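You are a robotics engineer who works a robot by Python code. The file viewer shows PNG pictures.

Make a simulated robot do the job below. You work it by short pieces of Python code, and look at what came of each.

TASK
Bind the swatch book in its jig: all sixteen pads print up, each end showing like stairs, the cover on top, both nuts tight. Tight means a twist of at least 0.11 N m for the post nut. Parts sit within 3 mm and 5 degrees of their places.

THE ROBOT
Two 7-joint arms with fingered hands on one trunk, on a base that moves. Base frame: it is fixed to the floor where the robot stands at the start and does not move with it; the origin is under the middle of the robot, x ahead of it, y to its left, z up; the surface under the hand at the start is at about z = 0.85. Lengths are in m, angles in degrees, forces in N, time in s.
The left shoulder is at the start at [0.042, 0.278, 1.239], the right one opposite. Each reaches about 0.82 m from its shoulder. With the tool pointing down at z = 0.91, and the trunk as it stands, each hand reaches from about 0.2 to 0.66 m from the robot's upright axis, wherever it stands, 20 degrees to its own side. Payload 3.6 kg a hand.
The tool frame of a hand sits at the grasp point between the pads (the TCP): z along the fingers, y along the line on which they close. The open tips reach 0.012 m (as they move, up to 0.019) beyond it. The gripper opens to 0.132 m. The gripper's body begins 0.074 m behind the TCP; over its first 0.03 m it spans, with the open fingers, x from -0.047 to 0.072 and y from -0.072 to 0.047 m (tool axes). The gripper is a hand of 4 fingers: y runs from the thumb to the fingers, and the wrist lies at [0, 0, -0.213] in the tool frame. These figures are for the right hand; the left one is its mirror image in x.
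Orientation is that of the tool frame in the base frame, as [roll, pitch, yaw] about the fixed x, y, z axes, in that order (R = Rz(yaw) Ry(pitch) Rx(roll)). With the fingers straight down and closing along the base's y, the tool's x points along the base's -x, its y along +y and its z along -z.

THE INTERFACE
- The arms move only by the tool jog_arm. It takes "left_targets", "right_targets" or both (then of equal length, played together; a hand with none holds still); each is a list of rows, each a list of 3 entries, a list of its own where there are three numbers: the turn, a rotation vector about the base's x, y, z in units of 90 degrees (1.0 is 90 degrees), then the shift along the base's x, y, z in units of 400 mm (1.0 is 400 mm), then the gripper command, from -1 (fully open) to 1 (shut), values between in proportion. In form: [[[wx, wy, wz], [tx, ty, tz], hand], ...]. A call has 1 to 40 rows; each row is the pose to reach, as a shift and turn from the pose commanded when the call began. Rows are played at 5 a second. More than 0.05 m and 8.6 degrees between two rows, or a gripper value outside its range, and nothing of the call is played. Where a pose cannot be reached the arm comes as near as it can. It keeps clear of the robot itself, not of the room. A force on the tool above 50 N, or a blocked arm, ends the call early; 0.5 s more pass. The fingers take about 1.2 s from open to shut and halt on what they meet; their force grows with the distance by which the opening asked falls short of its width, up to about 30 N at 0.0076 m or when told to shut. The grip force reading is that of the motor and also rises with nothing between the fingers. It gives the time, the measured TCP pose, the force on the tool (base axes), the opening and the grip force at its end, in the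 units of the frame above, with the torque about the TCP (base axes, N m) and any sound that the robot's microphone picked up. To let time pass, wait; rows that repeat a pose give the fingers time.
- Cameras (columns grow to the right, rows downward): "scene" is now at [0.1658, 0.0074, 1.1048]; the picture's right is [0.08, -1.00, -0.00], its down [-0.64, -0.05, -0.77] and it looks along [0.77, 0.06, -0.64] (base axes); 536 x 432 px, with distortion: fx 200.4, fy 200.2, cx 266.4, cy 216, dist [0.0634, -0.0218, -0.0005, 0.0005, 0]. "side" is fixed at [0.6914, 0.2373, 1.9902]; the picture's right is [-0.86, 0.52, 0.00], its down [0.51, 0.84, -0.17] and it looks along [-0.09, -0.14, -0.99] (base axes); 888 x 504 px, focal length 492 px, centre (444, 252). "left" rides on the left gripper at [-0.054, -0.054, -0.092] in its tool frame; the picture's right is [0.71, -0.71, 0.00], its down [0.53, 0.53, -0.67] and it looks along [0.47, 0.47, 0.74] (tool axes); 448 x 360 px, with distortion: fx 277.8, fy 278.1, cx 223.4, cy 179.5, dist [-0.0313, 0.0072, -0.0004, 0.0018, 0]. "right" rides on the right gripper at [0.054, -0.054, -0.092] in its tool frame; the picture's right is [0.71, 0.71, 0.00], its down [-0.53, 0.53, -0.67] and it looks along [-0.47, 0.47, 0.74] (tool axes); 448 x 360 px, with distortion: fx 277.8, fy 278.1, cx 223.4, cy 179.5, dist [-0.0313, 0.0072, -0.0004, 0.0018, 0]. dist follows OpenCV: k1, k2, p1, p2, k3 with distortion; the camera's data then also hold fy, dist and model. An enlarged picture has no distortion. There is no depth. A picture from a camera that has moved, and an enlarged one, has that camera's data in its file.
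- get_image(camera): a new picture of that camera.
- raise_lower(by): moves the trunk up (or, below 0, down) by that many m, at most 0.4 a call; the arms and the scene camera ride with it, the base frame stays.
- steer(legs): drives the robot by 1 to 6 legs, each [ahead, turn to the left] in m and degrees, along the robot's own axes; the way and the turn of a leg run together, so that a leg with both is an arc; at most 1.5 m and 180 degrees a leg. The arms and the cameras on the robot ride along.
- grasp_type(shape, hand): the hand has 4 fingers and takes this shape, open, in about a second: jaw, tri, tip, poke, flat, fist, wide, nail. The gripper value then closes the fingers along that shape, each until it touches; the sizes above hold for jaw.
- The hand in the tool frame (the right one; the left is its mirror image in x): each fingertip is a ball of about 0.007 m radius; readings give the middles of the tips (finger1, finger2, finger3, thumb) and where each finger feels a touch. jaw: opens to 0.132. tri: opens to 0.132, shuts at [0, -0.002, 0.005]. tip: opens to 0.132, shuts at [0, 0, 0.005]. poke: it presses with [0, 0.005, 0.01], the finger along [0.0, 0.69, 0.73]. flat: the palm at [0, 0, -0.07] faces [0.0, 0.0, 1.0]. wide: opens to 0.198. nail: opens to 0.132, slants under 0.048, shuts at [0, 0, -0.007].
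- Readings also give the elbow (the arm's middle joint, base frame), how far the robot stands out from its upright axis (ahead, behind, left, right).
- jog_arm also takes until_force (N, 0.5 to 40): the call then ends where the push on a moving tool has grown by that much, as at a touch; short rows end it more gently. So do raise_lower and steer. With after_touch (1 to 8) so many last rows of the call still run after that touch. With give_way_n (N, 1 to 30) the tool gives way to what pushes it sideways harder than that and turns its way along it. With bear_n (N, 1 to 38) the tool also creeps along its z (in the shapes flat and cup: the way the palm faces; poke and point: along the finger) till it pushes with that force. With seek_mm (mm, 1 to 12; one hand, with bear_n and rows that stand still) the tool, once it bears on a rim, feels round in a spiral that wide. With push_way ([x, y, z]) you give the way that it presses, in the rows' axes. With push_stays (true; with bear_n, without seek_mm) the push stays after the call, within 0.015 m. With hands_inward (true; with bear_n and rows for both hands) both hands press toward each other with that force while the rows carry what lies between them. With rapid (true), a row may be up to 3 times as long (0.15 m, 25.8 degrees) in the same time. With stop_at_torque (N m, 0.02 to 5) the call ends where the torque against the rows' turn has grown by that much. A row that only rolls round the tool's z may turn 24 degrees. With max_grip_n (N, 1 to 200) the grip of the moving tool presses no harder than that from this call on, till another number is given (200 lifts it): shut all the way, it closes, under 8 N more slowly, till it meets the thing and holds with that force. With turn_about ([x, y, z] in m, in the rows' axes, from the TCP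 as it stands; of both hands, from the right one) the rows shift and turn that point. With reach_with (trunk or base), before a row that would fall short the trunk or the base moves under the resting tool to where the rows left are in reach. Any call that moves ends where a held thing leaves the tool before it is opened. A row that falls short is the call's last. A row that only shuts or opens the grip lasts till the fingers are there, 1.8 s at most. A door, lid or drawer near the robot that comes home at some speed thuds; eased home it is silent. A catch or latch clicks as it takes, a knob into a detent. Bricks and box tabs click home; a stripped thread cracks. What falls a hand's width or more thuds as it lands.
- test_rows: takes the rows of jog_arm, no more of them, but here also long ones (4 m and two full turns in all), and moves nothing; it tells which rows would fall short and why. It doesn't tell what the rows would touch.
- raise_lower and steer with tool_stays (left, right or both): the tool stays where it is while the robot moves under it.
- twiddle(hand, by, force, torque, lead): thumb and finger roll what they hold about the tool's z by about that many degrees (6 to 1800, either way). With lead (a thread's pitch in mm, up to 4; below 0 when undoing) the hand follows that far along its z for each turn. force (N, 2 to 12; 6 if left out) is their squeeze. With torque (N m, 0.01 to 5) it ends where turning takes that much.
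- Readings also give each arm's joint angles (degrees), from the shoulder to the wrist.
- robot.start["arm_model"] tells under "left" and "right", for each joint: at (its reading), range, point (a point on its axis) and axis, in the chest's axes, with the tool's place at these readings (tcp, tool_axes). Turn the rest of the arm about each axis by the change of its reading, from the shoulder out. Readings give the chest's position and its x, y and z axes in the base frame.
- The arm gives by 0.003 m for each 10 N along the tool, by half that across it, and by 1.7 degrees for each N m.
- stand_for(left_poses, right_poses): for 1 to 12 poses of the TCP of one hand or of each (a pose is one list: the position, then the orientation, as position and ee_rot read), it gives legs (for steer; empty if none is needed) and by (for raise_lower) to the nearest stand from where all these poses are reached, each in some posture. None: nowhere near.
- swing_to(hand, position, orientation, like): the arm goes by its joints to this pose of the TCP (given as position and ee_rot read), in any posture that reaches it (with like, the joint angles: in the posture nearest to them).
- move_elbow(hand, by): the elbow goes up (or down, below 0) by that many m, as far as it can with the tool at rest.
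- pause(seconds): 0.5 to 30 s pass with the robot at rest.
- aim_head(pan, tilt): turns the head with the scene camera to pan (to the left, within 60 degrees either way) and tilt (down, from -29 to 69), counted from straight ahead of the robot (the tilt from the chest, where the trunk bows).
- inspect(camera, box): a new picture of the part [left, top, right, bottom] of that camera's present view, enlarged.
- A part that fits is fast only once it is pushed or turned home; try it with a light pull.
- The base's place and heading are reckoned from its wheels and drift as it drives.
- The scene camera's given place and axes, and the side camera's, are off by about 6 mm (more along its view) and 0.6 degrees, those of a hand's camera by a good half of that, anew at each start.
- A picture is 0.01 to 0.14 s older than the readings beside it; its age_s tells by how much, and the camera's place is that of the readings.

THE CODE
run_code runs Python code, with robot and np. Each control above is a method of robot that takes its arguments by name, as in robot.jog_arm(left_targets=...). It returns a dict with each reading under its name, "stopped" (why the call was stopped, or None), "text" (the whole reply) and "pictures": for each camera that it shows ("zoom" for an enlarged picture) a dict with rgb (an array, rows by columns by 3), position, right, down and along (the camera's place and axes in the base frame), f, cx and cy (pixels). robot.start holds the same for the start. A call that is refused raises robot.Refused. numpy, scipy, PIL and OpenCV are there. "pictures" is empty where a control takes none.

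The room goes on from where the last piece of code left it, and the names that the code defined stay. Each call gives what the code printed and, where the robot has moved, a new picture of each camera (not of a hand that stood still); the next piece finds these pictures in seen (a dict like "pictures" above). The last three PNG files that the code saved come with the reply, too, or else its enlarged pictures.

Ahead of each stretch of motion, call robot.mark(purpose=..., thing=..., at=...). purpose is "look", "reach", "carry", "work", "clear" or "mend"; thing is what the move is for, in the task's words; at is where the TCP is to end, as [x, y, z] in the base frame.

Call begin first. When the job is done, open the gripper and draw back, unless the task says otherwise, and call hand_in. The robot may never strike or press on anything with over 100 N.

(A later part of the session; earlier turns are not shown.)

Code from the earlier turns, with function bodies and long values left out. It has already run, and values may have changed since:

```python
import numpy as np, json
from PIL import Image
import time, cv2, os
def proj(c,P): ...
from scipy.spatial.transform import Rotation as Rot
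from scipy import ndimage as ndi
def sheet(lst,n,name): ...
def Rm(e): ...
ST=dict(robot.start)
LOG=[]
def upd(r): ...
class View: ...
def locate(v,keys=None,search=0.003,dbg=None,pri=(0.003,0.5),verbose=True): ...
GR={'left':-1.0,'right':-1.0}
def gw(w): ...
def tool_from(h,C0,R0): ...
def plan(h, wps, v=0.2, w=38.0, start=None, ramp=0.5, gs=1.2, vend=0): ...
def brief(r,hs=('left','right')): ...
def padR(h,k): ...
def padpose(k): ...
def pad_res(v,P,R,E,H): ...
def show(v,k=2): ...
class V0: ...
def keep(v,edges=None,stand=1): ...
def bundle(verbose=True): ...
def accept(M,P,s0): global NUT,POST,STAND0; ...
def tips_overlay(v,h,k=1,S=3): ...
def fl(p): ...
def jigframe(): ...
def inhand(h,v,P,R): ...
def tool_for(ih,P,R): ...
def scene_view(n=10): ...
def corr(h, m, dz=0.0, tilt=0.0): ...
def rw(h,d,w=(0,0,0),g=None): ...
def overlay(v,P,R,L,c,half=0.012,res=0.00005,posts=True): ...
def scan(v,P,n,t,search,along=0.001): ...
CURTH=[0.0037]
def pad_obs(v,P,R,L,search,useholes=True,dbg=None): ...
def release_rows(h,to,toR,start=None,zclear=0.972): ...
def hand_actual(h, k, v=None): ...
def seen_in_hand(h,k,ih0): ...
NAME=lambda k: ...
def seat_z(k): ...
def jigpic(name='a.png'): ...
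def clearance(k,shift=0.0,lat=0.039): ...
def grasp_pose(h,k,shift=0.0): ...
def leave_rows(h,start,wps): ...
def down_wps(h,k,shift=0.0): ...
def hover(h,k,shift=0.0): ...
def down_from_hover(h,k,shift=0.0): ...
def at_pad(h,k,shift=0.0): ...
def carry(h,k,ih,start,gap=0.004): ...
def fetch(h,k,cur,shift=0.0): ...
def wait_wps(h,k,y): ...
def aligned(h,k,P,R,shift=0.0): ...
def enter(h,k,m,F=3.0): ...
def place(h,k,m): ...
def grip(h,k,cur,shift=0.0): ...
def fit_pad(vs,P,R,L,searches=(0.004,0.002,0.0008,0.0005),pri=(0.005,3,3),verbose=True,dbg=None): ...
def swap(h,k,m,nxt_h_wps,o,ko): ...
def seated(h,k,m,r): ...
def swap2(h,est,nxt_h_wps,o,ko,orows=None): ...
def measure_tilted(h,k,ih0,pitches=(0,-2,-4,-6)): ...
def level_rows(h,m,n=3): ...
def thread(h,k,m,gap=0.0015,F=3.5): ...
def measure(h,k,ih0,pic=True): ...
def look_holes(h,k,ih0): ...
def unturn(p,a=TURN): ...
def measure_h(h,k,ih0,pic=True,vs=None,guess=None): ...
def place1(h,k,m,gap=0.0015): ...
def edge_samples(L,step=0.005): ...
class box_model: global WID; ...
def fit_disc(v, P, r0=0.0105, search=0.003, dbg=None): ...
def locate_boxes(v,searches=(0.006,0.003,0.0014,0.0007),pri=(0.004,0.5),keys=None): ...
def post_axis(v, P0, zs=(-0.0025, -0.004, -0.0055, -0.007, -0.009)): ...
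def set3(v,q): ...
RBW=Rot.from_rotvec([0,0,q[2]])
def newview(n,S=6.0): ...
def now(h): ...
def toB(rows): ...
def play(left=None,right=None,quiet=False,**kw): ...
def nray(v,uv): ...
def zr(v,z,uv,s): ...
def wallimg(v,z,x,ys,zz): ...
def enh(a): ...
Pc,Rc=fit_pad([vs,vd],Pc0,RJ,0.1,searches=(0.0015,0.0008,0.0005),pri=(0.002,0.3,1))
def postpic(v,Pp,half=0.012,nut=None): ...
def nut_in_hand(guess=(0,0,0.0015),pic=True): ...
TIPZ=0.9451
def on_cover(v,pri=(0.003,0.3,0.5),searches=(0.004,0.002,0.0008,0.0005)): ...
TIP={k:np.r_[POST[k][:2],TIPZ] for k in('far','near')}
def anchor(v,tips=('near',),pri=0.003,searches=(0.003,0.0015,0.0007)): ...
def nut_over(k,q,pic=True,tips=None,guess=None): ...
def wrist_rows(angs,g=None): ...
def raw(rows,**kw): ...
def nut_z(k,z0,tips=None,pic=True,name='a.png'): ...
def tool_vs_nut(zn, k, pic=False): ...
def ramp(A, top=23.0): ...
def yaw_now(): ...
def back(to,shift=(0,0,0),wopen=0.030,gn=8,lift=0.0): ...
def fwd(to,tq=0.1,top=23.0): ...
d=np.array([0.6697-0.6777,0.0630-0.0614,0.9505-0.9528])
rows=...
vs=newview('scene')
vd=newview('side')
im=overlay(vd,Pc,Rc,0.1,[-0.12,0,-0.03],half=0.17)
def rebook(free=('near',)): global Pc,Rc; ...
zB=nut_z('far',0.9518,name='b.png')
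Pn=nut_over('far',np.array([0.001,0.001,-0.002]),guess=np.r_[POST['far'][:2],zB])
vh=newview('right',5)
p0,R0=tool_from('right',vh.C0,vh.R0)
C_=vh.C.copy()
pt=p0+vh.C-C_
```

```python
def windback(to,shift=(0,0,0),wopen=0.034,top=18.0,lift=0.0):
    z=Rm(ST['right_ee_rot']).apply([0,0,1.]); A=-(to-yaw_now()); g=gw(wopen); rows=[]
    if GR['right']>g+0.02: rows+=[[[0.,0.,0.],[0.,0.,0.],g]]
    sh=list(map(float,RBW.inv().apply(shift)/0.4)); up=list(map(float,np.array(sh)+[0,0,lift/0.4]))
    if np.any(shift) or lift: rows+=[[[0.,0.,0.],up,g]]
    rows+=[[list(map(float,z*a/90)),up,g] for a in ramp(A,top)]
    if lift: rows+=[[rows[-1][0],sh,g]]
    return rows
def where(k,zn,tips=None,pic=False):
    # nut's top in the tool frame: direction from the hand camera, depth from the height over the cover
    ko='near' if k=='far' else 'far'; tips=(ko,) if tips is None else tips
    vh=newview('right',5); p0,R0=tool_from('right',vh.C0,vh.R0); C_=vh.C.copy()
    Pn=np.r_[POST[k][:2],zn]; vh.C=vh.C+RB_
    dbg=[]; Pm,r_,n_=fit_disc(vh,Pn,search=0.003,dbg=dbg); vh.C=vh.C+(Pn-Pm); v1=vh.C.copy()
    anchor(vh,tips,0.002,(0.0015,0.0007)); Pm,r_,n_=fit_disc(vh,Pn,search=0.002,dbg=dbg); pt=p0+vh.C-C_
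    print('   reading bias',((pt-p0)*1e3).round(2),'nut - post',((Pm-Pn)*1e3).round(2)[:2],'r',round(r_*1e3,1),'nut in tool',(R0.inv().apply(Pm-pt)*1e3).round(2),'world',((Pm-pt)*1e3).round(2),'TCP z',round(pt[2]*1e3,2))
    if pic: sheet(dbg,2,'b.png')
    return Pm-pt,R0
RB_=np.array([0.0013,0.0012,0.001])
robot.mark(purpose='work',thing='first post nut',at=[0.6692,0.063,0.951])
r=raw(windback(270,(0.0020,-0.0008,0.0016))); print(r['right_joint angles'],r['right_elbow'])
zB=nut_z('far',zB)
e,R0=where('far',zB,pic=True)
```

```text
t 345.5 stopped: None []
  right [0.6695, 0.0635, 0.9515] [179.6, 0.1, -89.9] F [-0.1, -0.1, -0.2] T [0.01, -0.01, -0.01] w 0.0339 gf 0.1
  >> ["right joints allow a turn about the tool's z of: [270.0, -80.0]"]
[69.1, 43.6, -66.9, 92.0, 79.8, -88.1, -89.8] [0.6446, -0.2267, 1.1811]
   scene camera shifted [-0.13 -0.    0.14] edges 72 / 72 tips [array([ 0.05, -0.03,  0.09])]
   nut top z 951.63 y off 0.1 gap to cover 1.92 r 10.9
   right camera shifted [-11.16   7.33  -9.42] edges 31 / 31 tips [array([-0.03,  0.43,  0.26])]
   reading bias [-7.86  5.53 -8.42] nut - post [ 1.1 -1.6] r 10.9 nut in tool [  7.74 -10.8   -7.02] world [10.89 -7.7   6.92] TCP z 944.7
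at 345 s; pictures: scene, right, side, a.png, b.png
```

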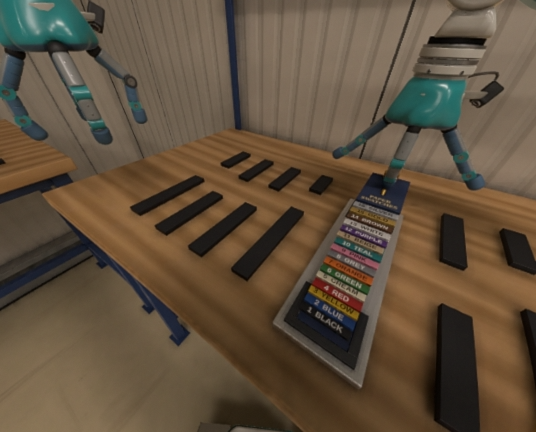

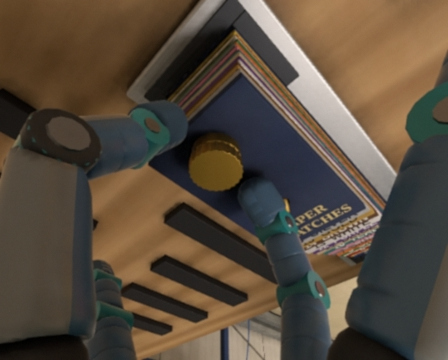

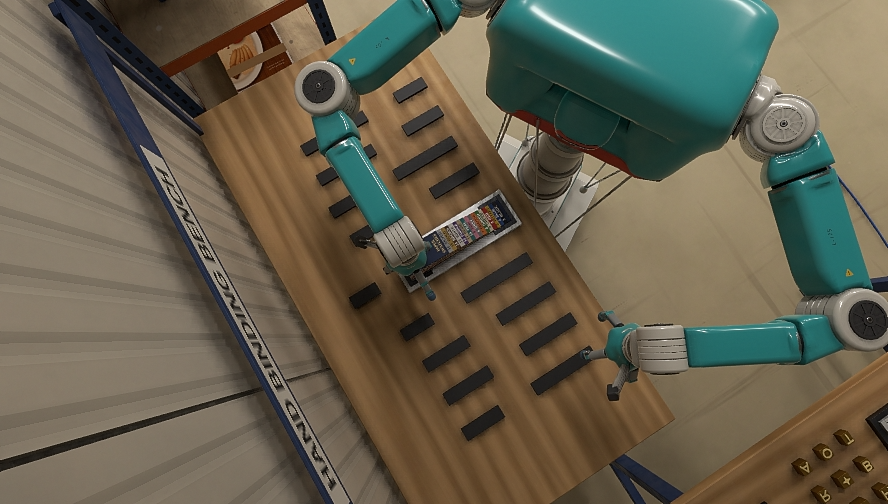

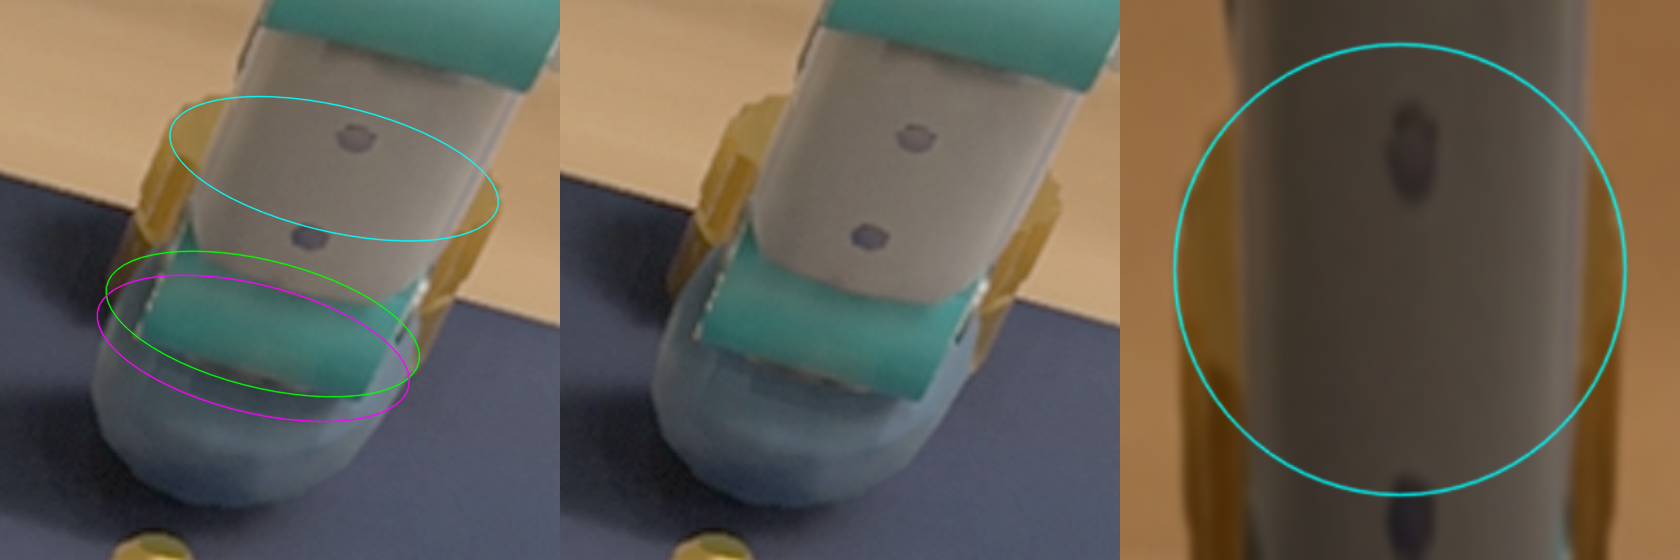

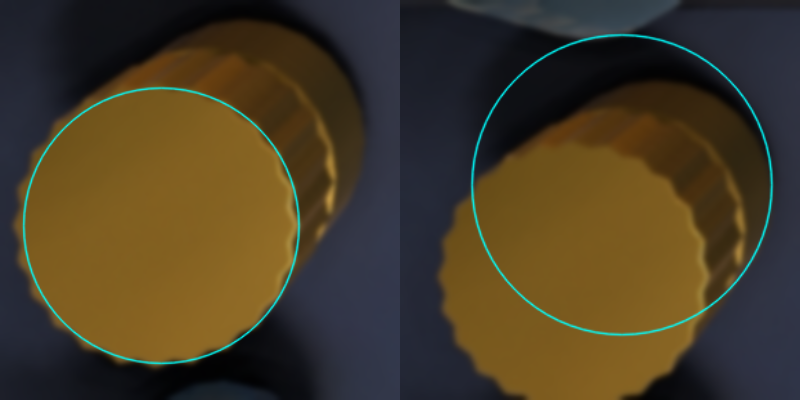

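```python
zB=0.9521
q,vh=nut_in_hand((0,0,-0.0006))
print(ST['right_fingertips'])
```

```text
nut top in tool [ 0.3 -0.5 -0.6] r 10.5 per mm deeper [-0.62  0.58  1.  ]
[[0.0963, -0.0002, -0.0086], [0.0001, 0.0228, 0.0053], [-0.0929, 0.0001, -0.0061], [-0.0003, -0.0242, 0.0053]]
at 345 s; pictures: a.png
```

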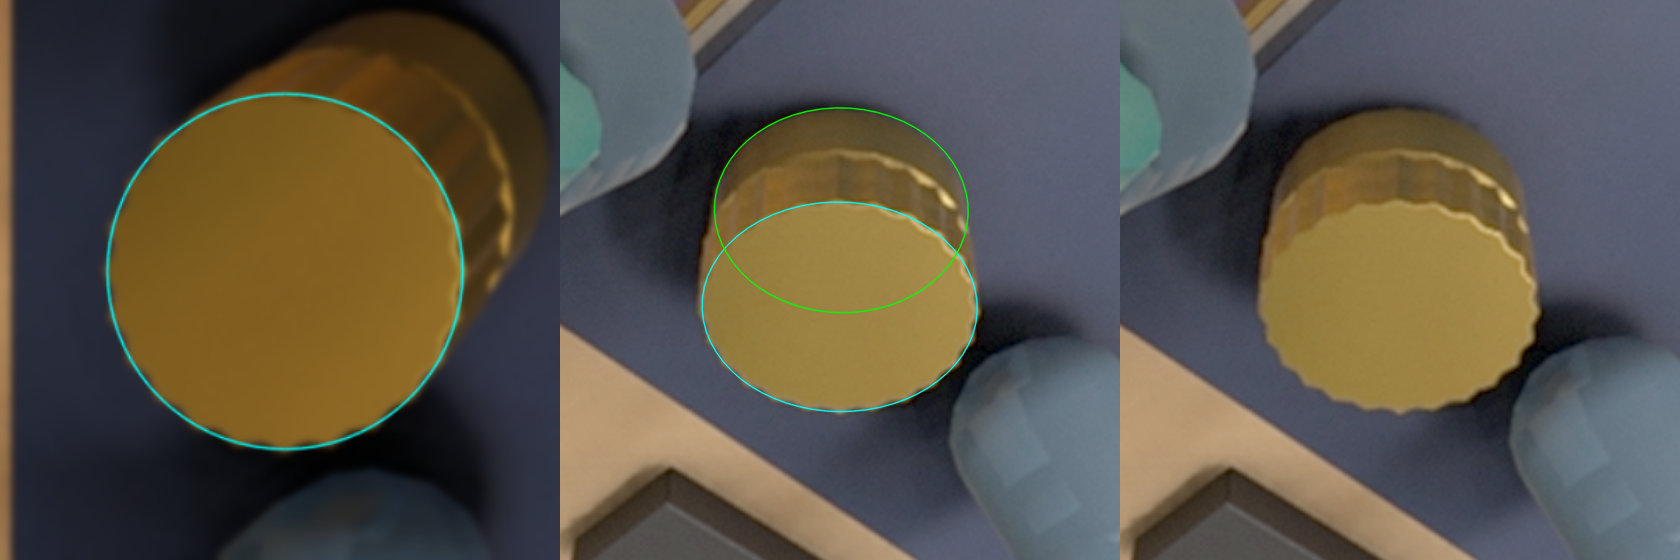

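```python
def stroke(to,wg=0.017,gn=8,tq=0.1,top=14.0,angs=None):
    y0=yaw_now(); g=gw(wg)
    rows=([[[0.,0.,0.],[0.,0.,0.],g]] if abs(GR['right']-g)>0.005 else [])+wrist_rows(ramp(y0-to,top) if angs is None else angs,g)
    r=raw(rows,stop_at_torque=tq,max_grip_n=gn); print('   turned',round(y0-yaw_now(),1),r['right_joint angles'],r['right_elbow'])
    return r,y0-yaw_now()
r,a=stroke(150)
zB=nut_z('far',zB-a/360*0.0008)
q,vh=nut_in_hand((0,0,-0.0003),pic=False)
```

```text
t 350.1 stopped: None [('right_touch', [None, [-0.0001, 0.0098, 0.0046], None, [-0.0018, -0.0107, 0.0054]])]
  right [0.6687, 0.0624, 0.9509] [-179.8, -0.5, 149.6] F [-0.8, 0.8, 0.0] T [0.03, -0.01, 0.06] w 0.0193 gf 7.8
  >> ["right joints allow a turn about the tool's z of: [150.0, -200.0]"]
   turned 120.5 [64.0, 40.9, -58.6, 91.8, 74.8, -94.3, 29.3] [0.6369, -0.2253, 1.1541]
   scene camera shifted [-0.33  0.08  0.27] edges 68 / 70 tips [array([ 0.04, -0.03,  0.09])]
   nut top z 952.09 y off 0.1 gap to cover 2.38 r 10.4
nut top in tool [-1.21 -0.69 -0.31] r 10.5 per mm deeper [-0.63  0.57  1.  ]
at 350 s; pictures: scene, right, side, a.png
```

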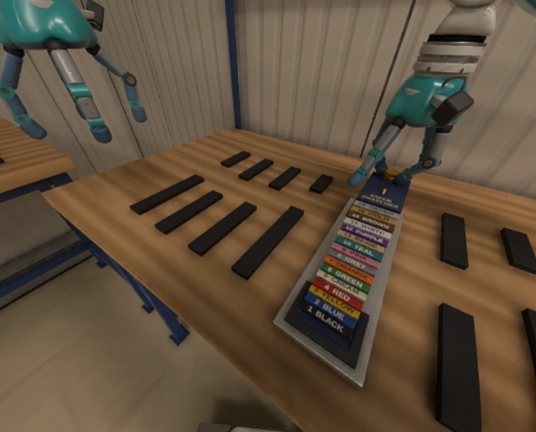

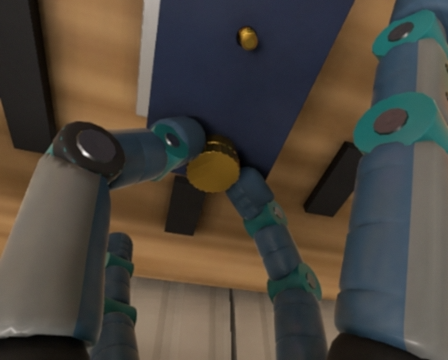

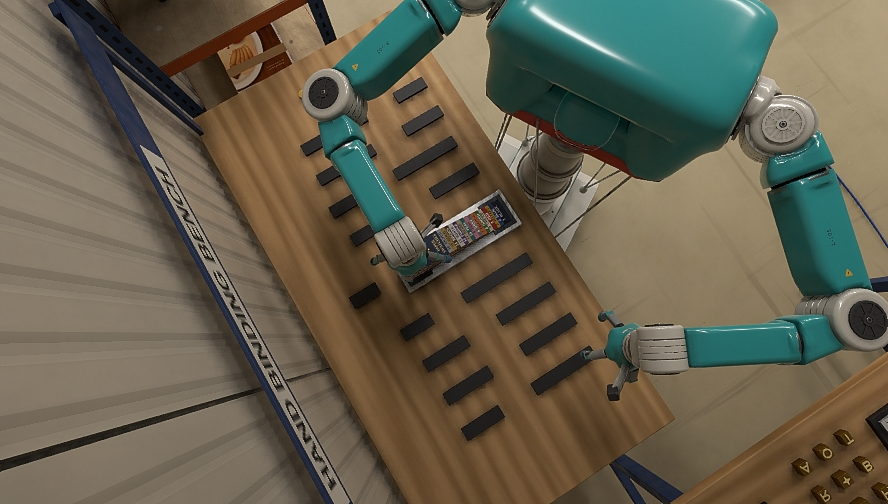

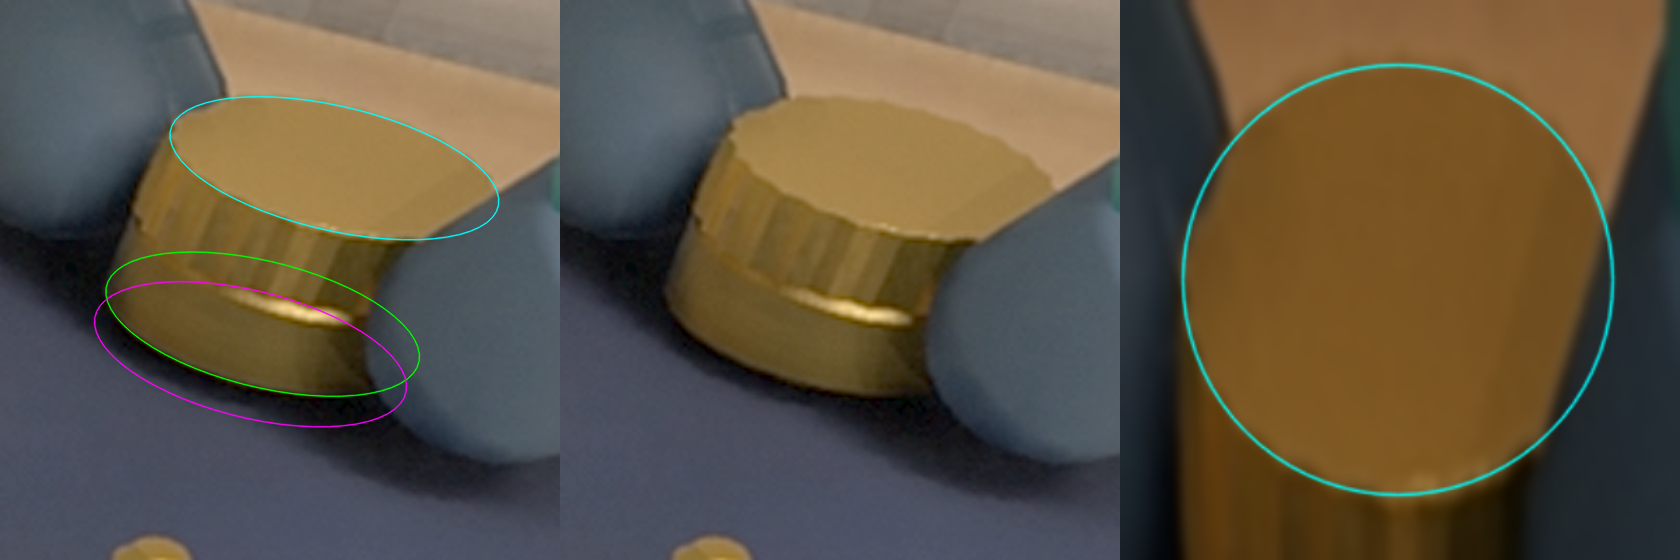

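```python
def torque(n=6):
    T_=[];F_=[]
    for i in range(n):
        r=upd(robot.pause(seconds=0.5)); T_.append(r['right_wrist_torque']); F_.append(r.get('right_mean force',r['right_force']))
    print('   Tz',[t[2] for t in T_],'mean T',np.mean(T_,0).round(3),'F',np.mean(F_,0).round(2),'w',r['right_grip_width'],'gf',r['right_gripper_force'],r.get('right_touch'))
    return np.mean(T_,0)
torque(4)
print([ (l['clock'],l['right_wrist_torque'][2]) for l in LOG[-24:]])
vs=newview('scene',9)
L=[]
for v in(vs,newview('right',6)):
    im,pl,ci=postpic(v,np.r_[POST['far'][:2],0.942],0.016); L.append(cv2.resize((255*(im/255.)**0.7).astype(np.uint8),(840,840)))
sheet(L,2,'a.png')
```

```text
Tz [0.05, 0.06, 0.02, 0.08] mean T [-0.002  0.008  0.053] F [-1.18 -0.09  0.04] w 0.0193 gf 8.0 [None, [0.0003, 0.0103, 0.0051], None, [-0.0007, -0.0105, 0.0057]]
[(246.5, 0.01), (247.6, -0.04), (250.5, -0.02), (252.8, 0.01), (253.7, 0.0), (257.7, -0.02), (259.4, -0.01), (260.8, 0.03), (262.5, 0.0), (267.1, 0.0), (269.6, 0.0), (272.6, 0.01), (319.9, 0.01), (325.4, 0.03), (328.8, 0.02), (334.7, 0.01), (338.4, 0.0), (341.8, 0.01), (345.5, -0.01), (350.1, 0.06), (350.6, 0.05), (351.1, 0.06), (351.6, 0.02), (352.1, 0.08)]
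at 352 s; pictures: scene, side, a.png
```

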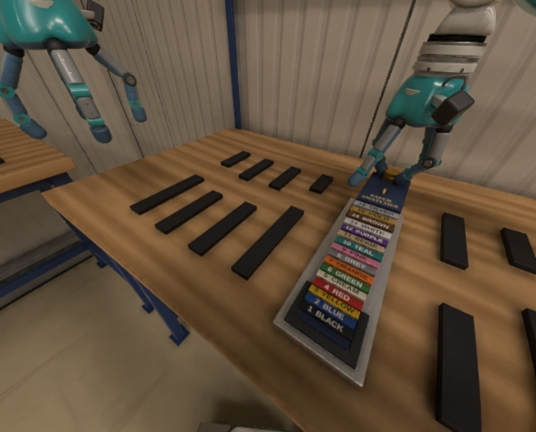

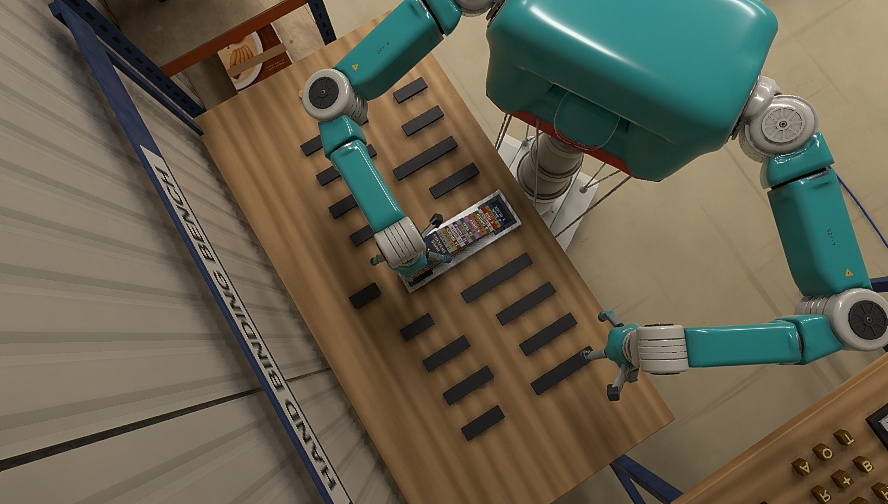

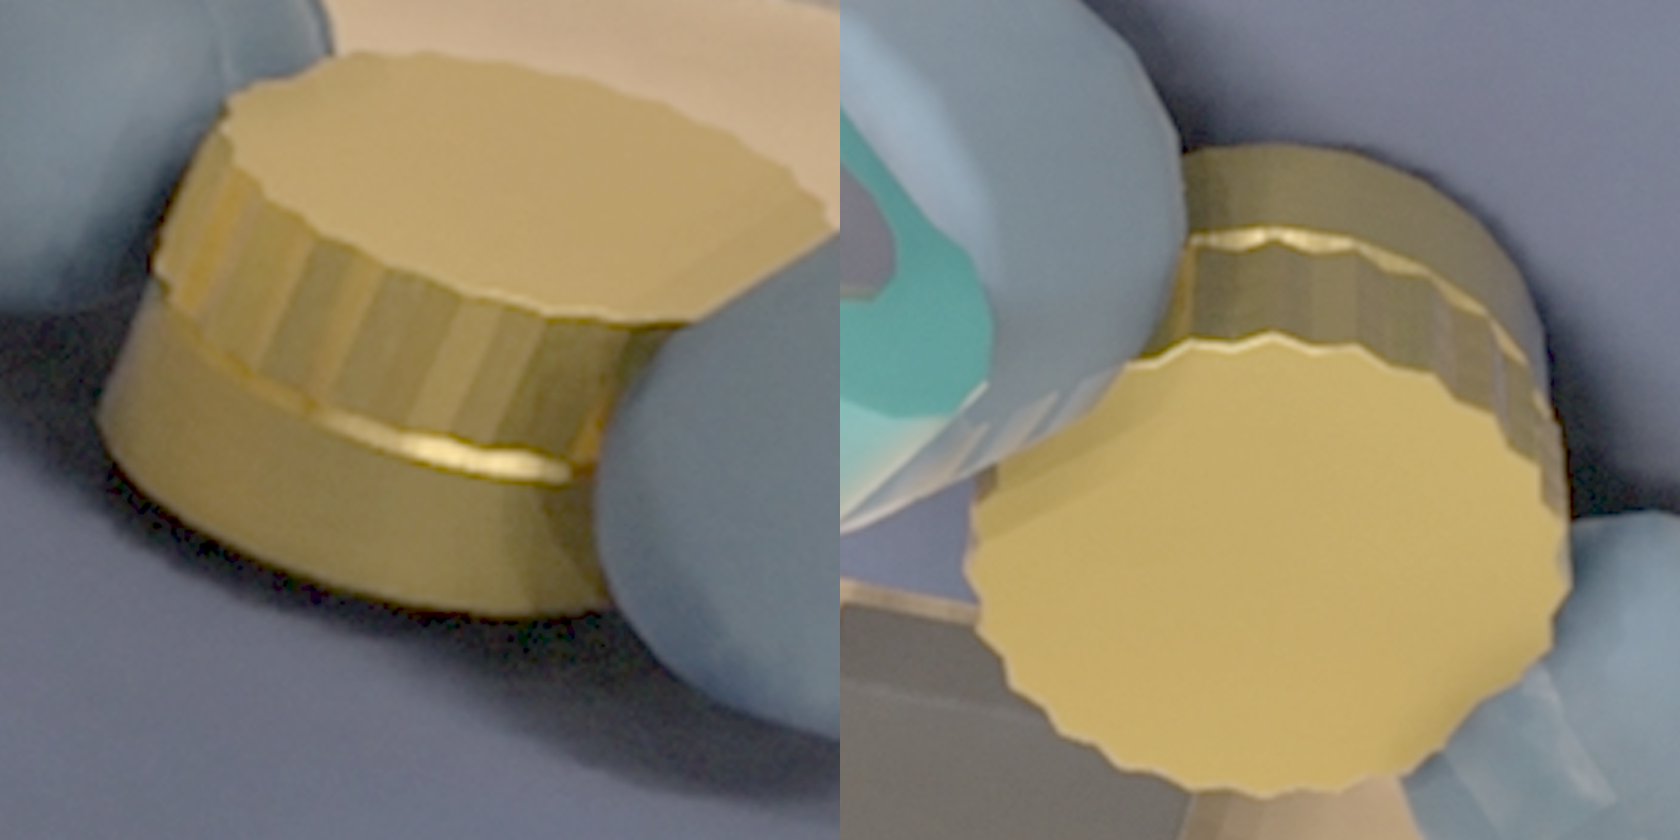

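```python
robot.mark(purpose='work',thing='first post nut',at=fl(now('right')[0]))
r,a=stroke(0,wg=0.0,gn=22,tq=0.10,angs=list(np.arange(2,41,2.0)))
T_=torque(4)
zB=nut_z('far',zB)
q,vh=nut_in_hand((0,0,-0.0003),pic=False)
```

```text
t 355.4 stopped: stopped in row 8 (right hand): the torque grew by the amount asked; the commanded pose is now the measured one [('right_touch', [None, [-0.0009, 0.0108, 0.0035], None, [-0.0006, -0.0101, 0.0041]])]
  right [0.6683, 0.0629, 0.9504] [-179.9, -0.2, 137.3] F [-0.4, 0.7, 2.0] T [0.03, -0.04, 0.1] w 0.0191 gf 22.3
  >> ["right joints allow a turn about the tool's z of: [140.0, -210.0]", 'stopped in row 8 (right hand): the torque grew by the amount asked; the commanded pose is now the measured one']
   turned 12.7 [63.3, 40.4, -57.5, 91.9, 73.7, -95.1, 41.6] [0.6369, -0.2236, 1.1471]
   Tz [0.09, 0.14, 0.1, 0.12] mean T [ 0.025 -0.02   0.112] F [-0.68  1.42  1.37] w 0.0191 gf 22.1 [None, [-0.0008, 0.011, 0.0034], None, [-0.0003, -0.0105, 0.0035]]
   scene camera shifted [-0.5   0.02  0.25] edges 70 / 72 tips [array([ 0.05, -0.01,  0.09])]
   nut top z 952.13 y off 0.0 gap to cover 2.42 r 10.5
nut top in tool [-2.41  0.03 -0.31] r 10.5 per mm deeper [-0.65  0.58  1.  ]
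at 357 s; pictures: scene, right, side, a.png
```

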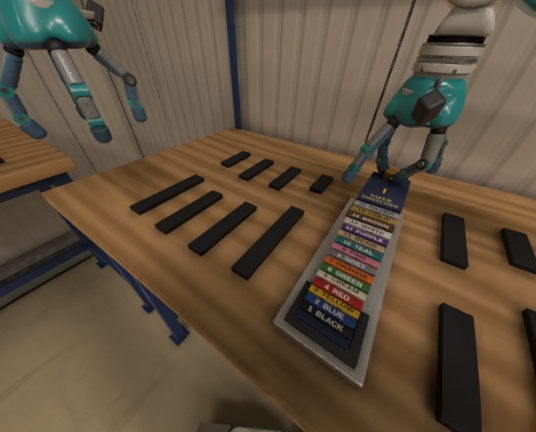

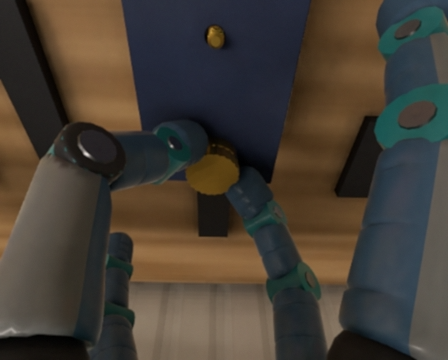

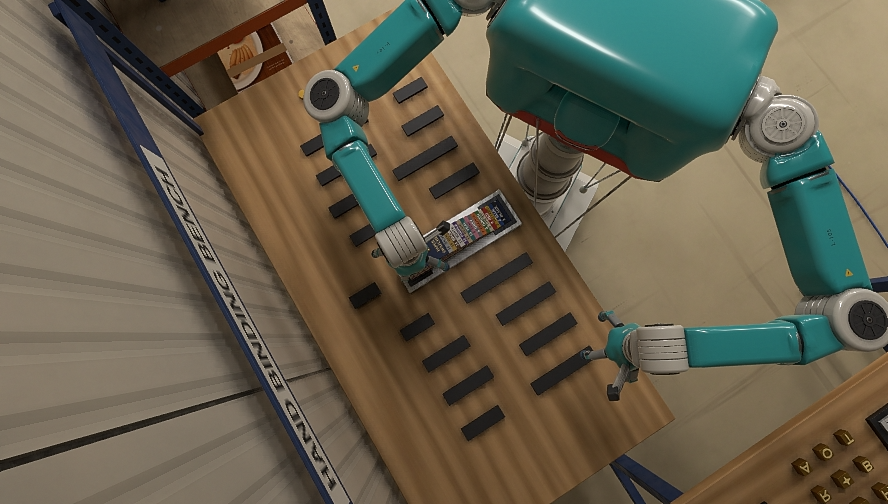

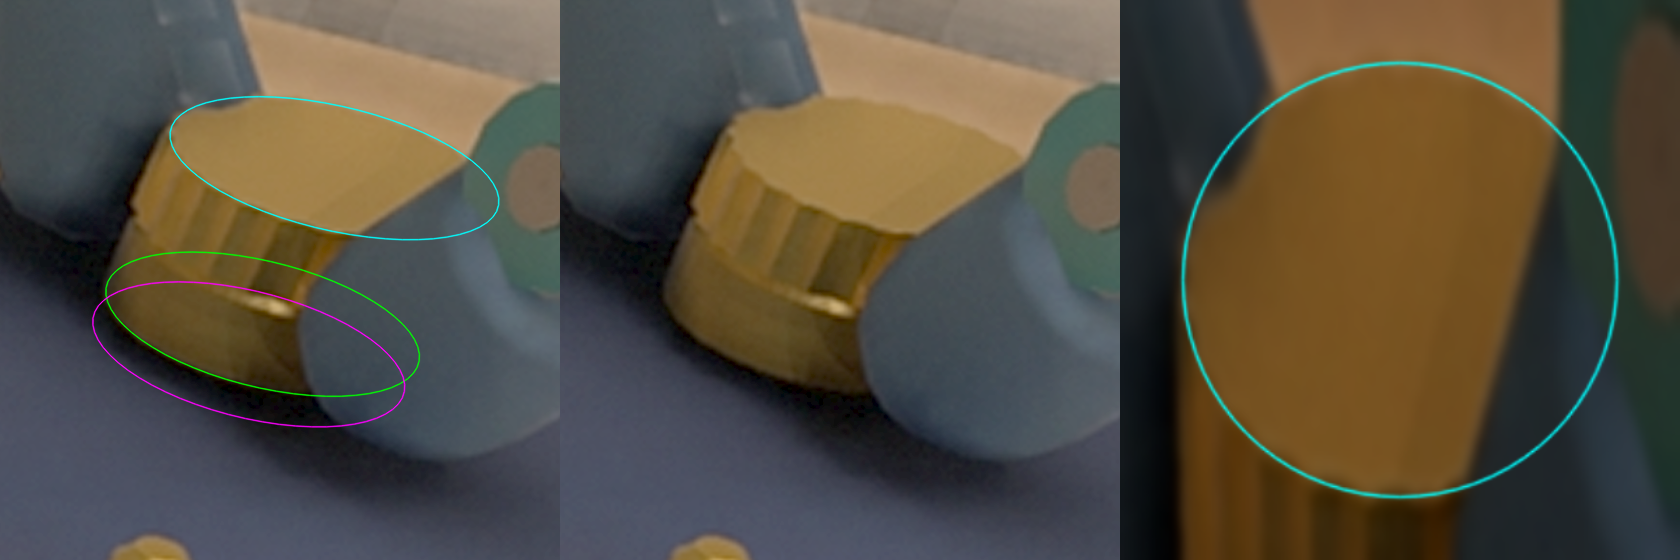

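```python
def knurl(depth=-0.0008,pic=True,n0=None):
    vh=newview('right',5); p0,R0=tool_from('right',vh.C0,vh.R0)
    Pm,r_,n_=fit_disc(vh,p0+R0.apply([0,0,depth]),search=0.004)
    t=vh.tile(Pm+np.array([[a,b,0] for a in(-.013,.013) for b in(-.013,.013)]))
    th=np.radians(np.arange(0,360,0.5)); rr=np.arange(0.0095,0.0116,0.00005)
    W=Pm+rr[:,None,None]*np.stack([np.cos(th),np.sin(th),0*th],-1)[None]
    uv=proj(vh.c(t),W).astype(np.float32); im=cv2.remap(t['rgb'],uv[...,0],uv[...,1],cv2.INTER_CUBIC).astype(float)
    gm=np.linalg.norm(ndi.gaussian_filter1d(im,1.5,axis=0,order=1),axis=-1); w=gm.max(0); e=(gm**4*rr[:,None]).sum(0)/(gm**4).sum(0)
    e=e-ndi.gaussian_filter1d(e,20,mode='wrap'); e=np.clip(e,-0.0003,0.0003)
    amp={n:np.mean(e*np.exp(1j*n*th)) for n in range(16,34)}; n=n0 or max(amp,key=lambda n:abs(amp[n]))
    ph=np.degrees(np.angle(amp[n]))/n%(360/n); print('   teeth',n,'amp',round(abs(amp[n])*2e3,3),'tooth at',round(ph,2),'deg; hand yaw',round(R0.as_euler('xyz',degrees=True)[2],2))
    if pic: Image.fromarray(im.clip(0,255).astype(np.uint8)).resize((1440,200)).save('b.png')
    return ph
ph0=knurl()
```

```text
teeth 24 amp 0.117 tooth at 7.32 deg; hand yaw 137.55
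at 357 s; pictures: b.png
```

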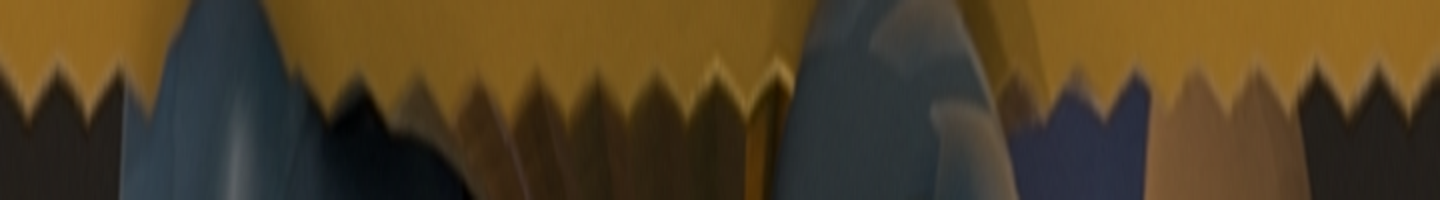

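```python
r,a=stroke(0,wg=0.0,gn=28,tq=0.08,angs=list(np.arange(1.5,13.6,1.5)))
T_=torque(4)
ph1=knurl(n0=24)
zB=nut_z('far',zB)
q,vh=nut_in_hand((0,0,-0.001),pic=False)
```

```text
t 359.7 stopped: None []
  right [0.6672, 0.0652, 0.9533] [-179.5, -0.3, 124.0] F [-4.9, 4.3, 4.1] T [0.01, 0.08, -0.01] w 0.0 gf 28.3
  >> ["right joints allow a turn about the tool's z of: [120.0, -230.0]"]
   turned 13.4 [62.7, 39.7, -56.2, 91.8, 73.1, -96.3, 54.8] [0.634, -0.2213, 1.1431]
   Tz [0.02, -0.02, -0.02, -0.02] mean T [ 0.053  0.067 -0.01 ] F [-3.58  4.28  3.58] w 0.0 gf 27.6 None
   teeth 24 amp 0.017 tooth at 14.81 deg; hand yaw 124.35
   scene camera shifted [ 7.96 -0.99 -3.41] edges 13 / 25 tips [array([-0.  ,  0.03, -0.  ])]
   nut top z 954.1 y off 4.44 gap to cover 4.39 r 10.7
nut top in tool [-0.11  4.77 -1.03] r 10.5 per mm deeper [-0.62  0.64  1.  ]
at 362 s; pictures: scene, right, side, b.png, a.png
```

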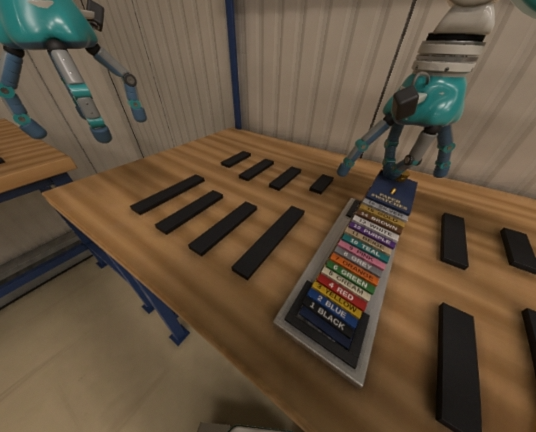

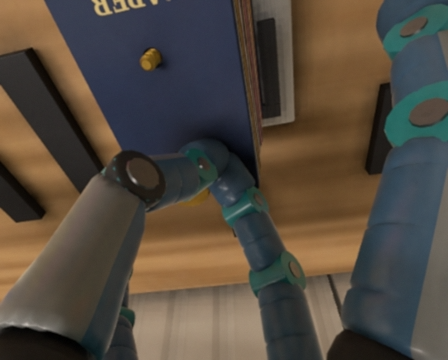

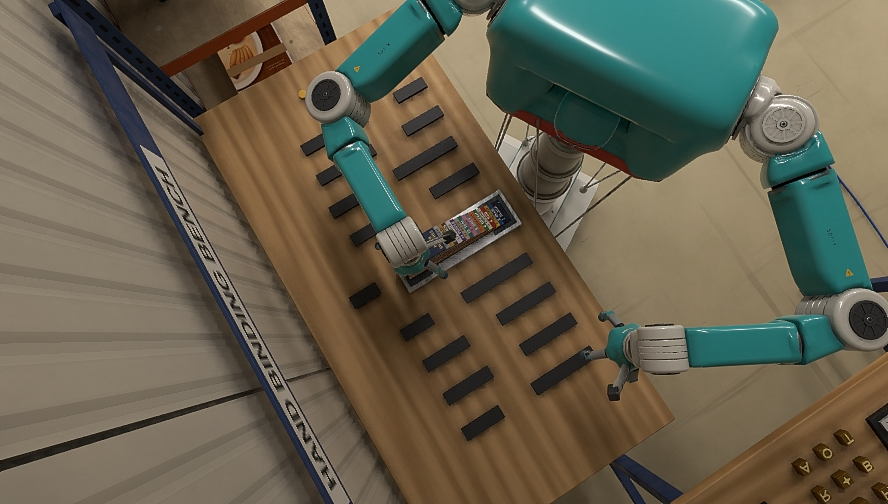

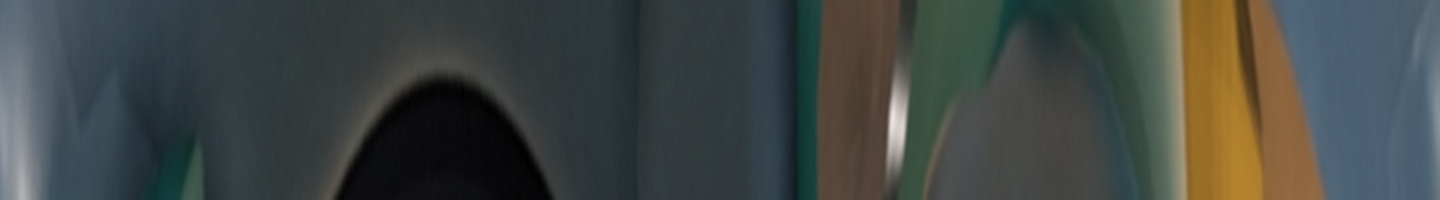

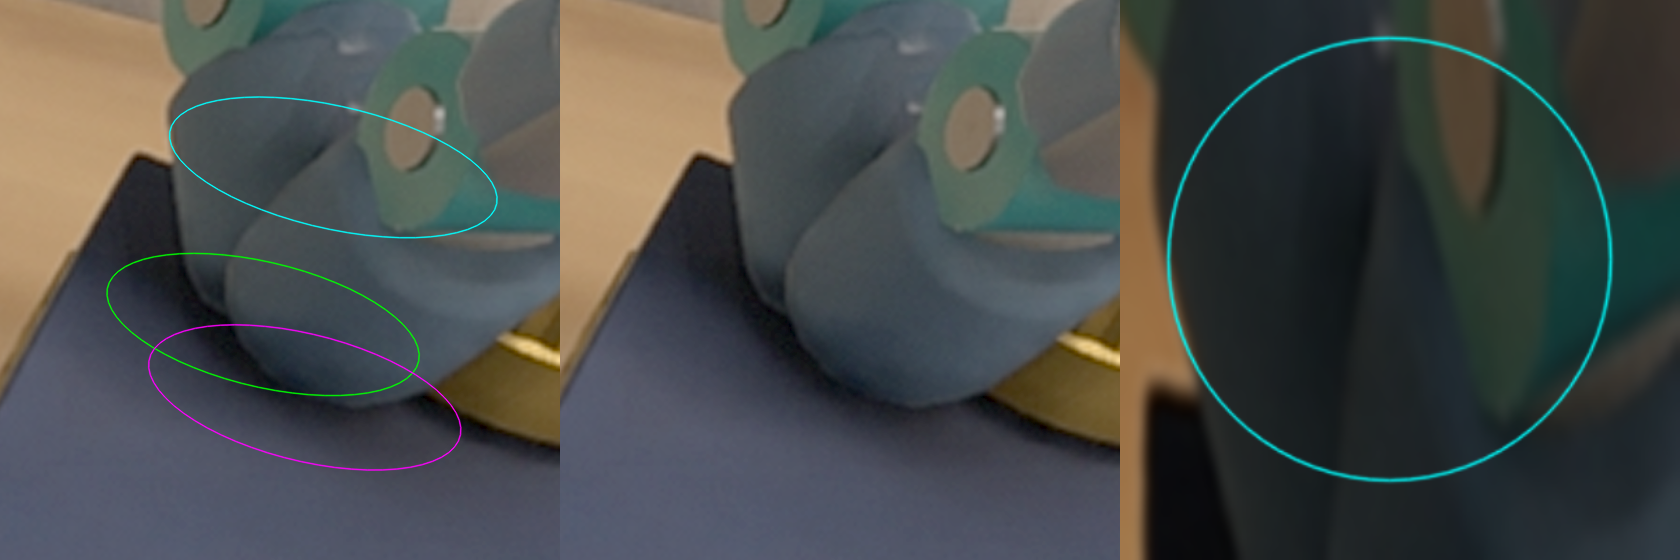

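```python
print(ST['right_fingertips'])
jigpic('a.png')
vs=newview('scene'); vd=newview('side')
im=overlay(vd,Pc,Rc,0.1,[-0.12,0,-0.03],half=0.17); Image.fromarray(im).resize((1120,1120)).save('b.png')
t_=vs.tile(np.array([[0.58,0.0,0.90],[0.58,0.11,0.90],[0.69,0.0,0.975],[0.69,0.11,0.975]])); Image.fromarray((255*(t_['rgb']/255.)**0.6).astype(np.uint8)).resize((1072,864)).save('c.png')
```

```text
[[0.0749, 0.0006, 0.0042], [0.0002, 0.001, 0.0034], [-0.0749, 0.0004, 0.0042], [0.0002, -0.002, 0.004]]
at 362 s; pictures: a.png, b.png, c.png
```

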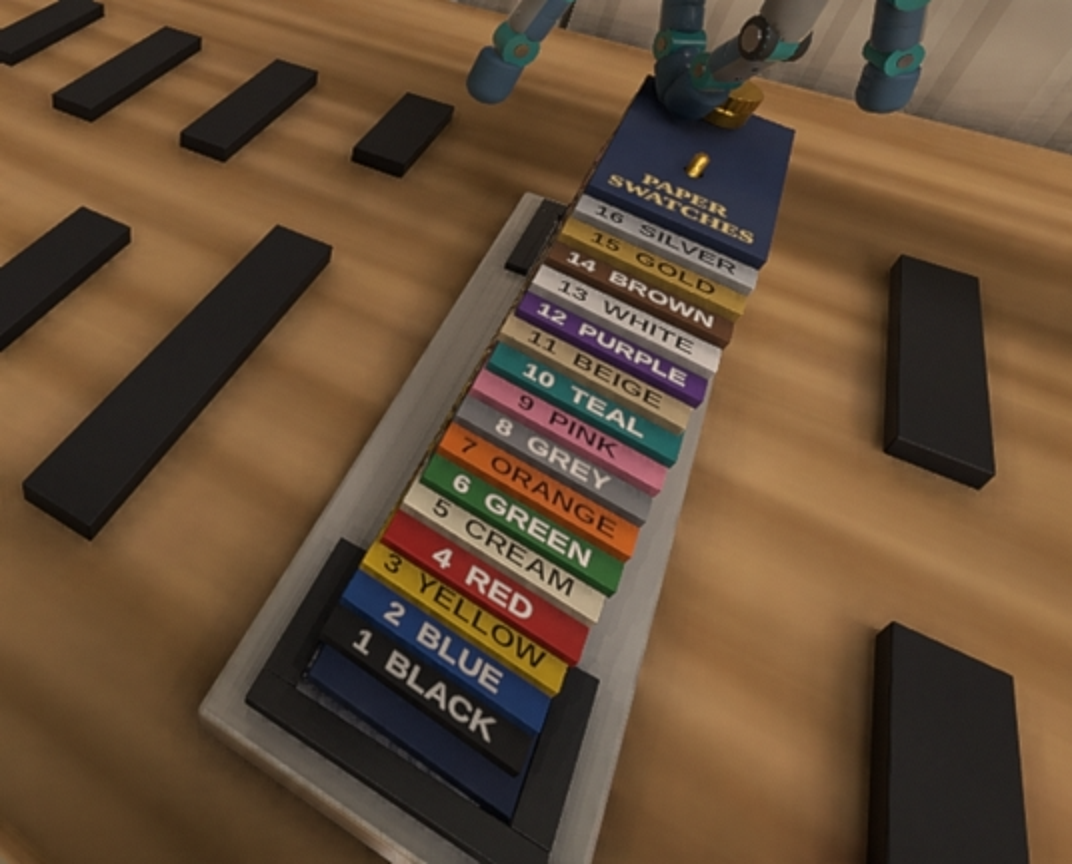

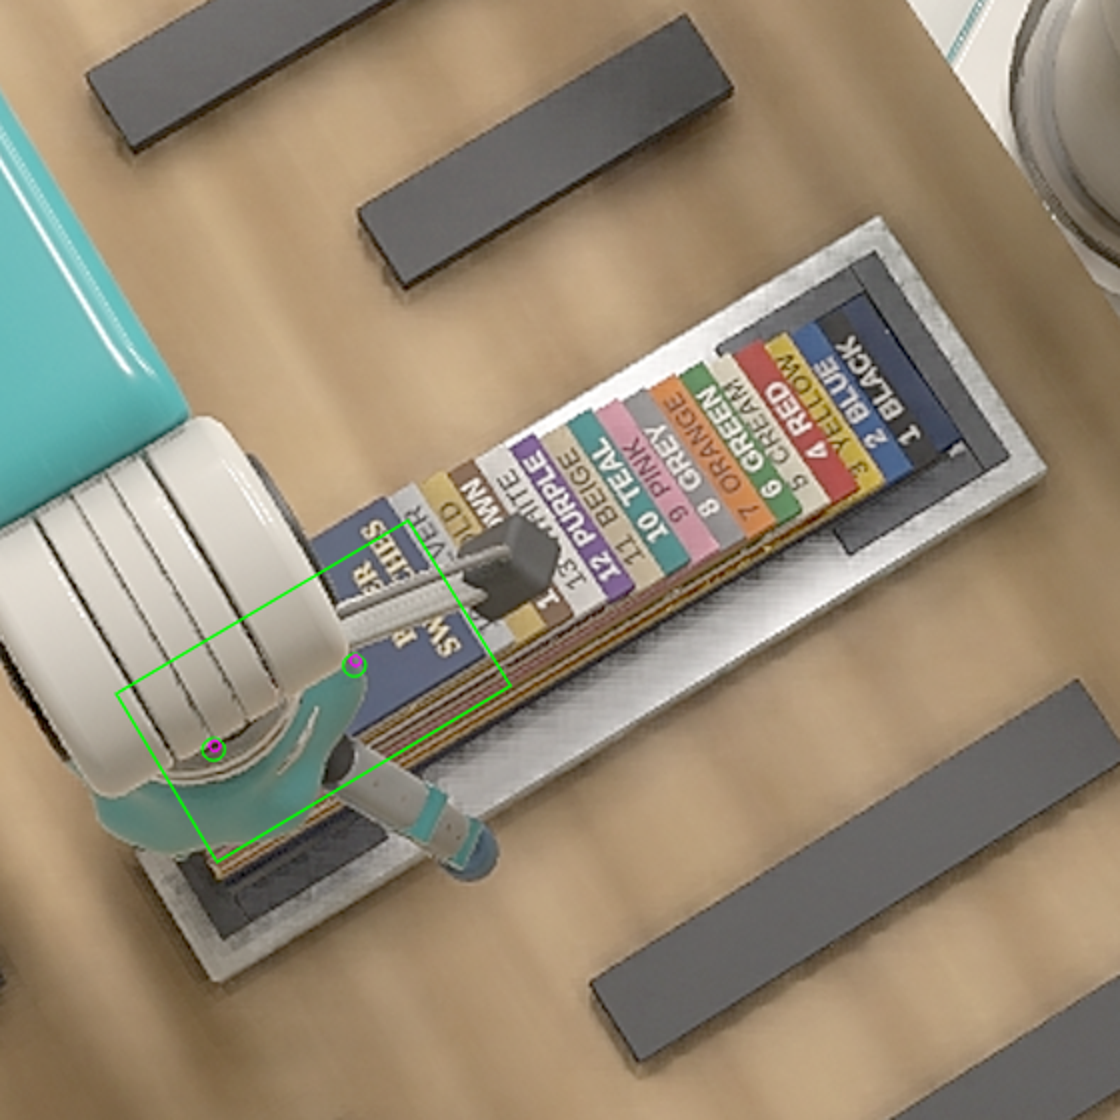

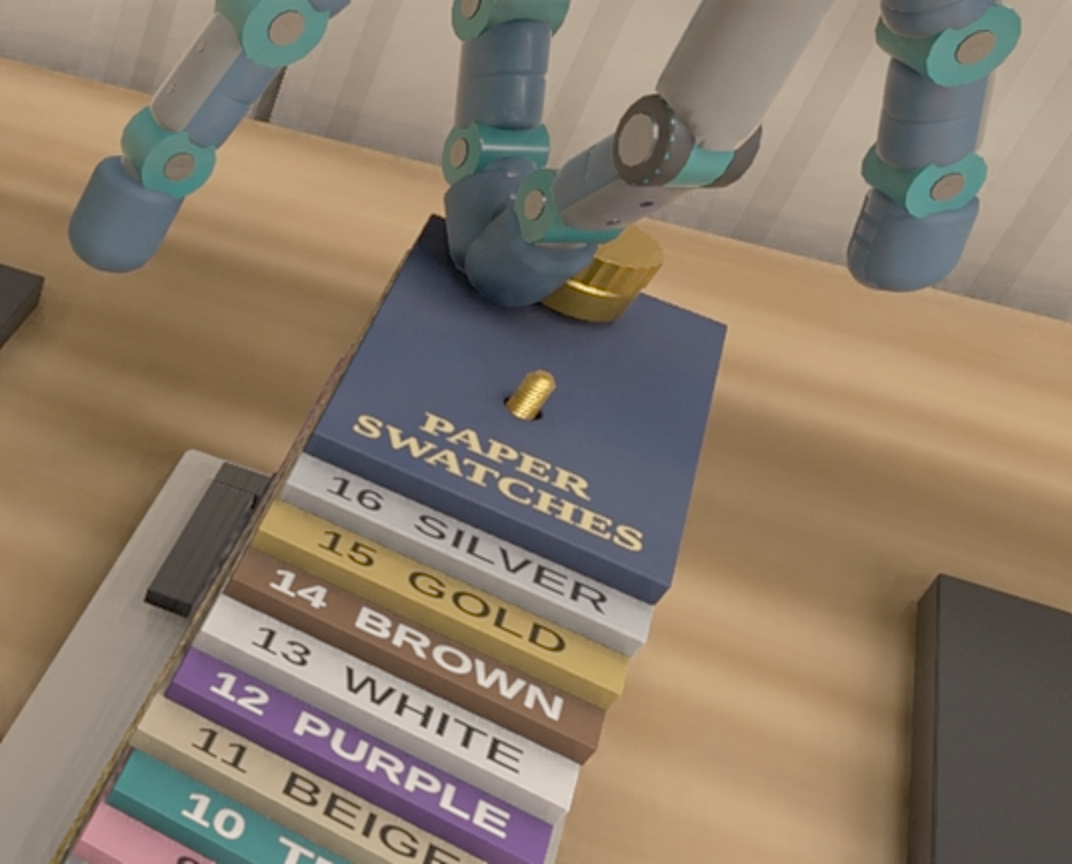

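```python
piv=np.array([0.669,0.0355,0.862]); Rr=Rot.from_euler('x',8,degrees=True)
Pg=piv+Rr.apply(Pc-piv)+[0.002,0,0]; Rg=Rr.as_matrix()@Rc
CURTH[0]=0.0047
Pt,Rt_=fit_pad([vs],Pg,Rg,0.1,searches=(0.004,0.002,0.0012,0.0006),pri=(0.003,2,2))
Pt,Rt_=fit_pad([vs,vd],Pt,Rt_,0.1,searches=(0.003,0.0012,0.0006),pri=(0.003,2,2))
print(Pc,Pt)
def zpic(v,c,half,g=0.6,n=800):
    t=v.tile(np.array(c)+np.array([[a,b,d] for a in(-half,half) for b in(-half,half) for d in(-half/2,half/2)])); cc=v.c(t); uv=proj(cc,c)
    s=n/(2*half*t['f']/((np.array(c)-v.C)@v.R[2])); A=np.array([[s,0,n/2-s*uv[0]],[0,s,n/2-s*uv[1]]])
    return (255*(cv2.warpAffine(t['rgb'],A,(n,n),flags=cv2.INTER_CUBIC)/255.)**g).astype(np.uint8)
vh=newview('right',3)
sheet([zpic(vd,[0.68,0.095,0.868],0.03,0.5),zpic(vd,[0.405,0.065,0.868],0.05,0.5),zpic(vs,[0.405,0.075,0.868],0.04,0.5),zpic(vh,[0.675,0.098,0.868],0.03,0.5)],2,'a.png')
sheet([overlay(vs,Pt,Rt_,0.1,[-0.035,0,0],half=0.045),overlay(vd,Pt,Rt_,0.1,[-0.035,0,0],half=0.065)],2,'b.png')
```

```text
scene edges 74 / 74 holes 0 / 0 med 0.14
   pad [672.7   54.46 940.  ] rpy [ 6.96 -0.03  0.49] sd [0.94 0.12 0.44] [0.2  0.11 0.08]
   scene edges 75 / 75 holes 0 / 0 med 0.15
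   side edges 47 / 47 holes 0 / 0 med 0.14
   pad [671.79  54.57 940.42] rpy [6.97 0.05 0.49] sd [0.13 0.06 0.09] [0.21 0.07 0.07]
[0.66989757 0.06392997 0.93730617] [0.6717912  0.05456749 0.94042356]
at 362 s; pictures: a.png, b.png
```

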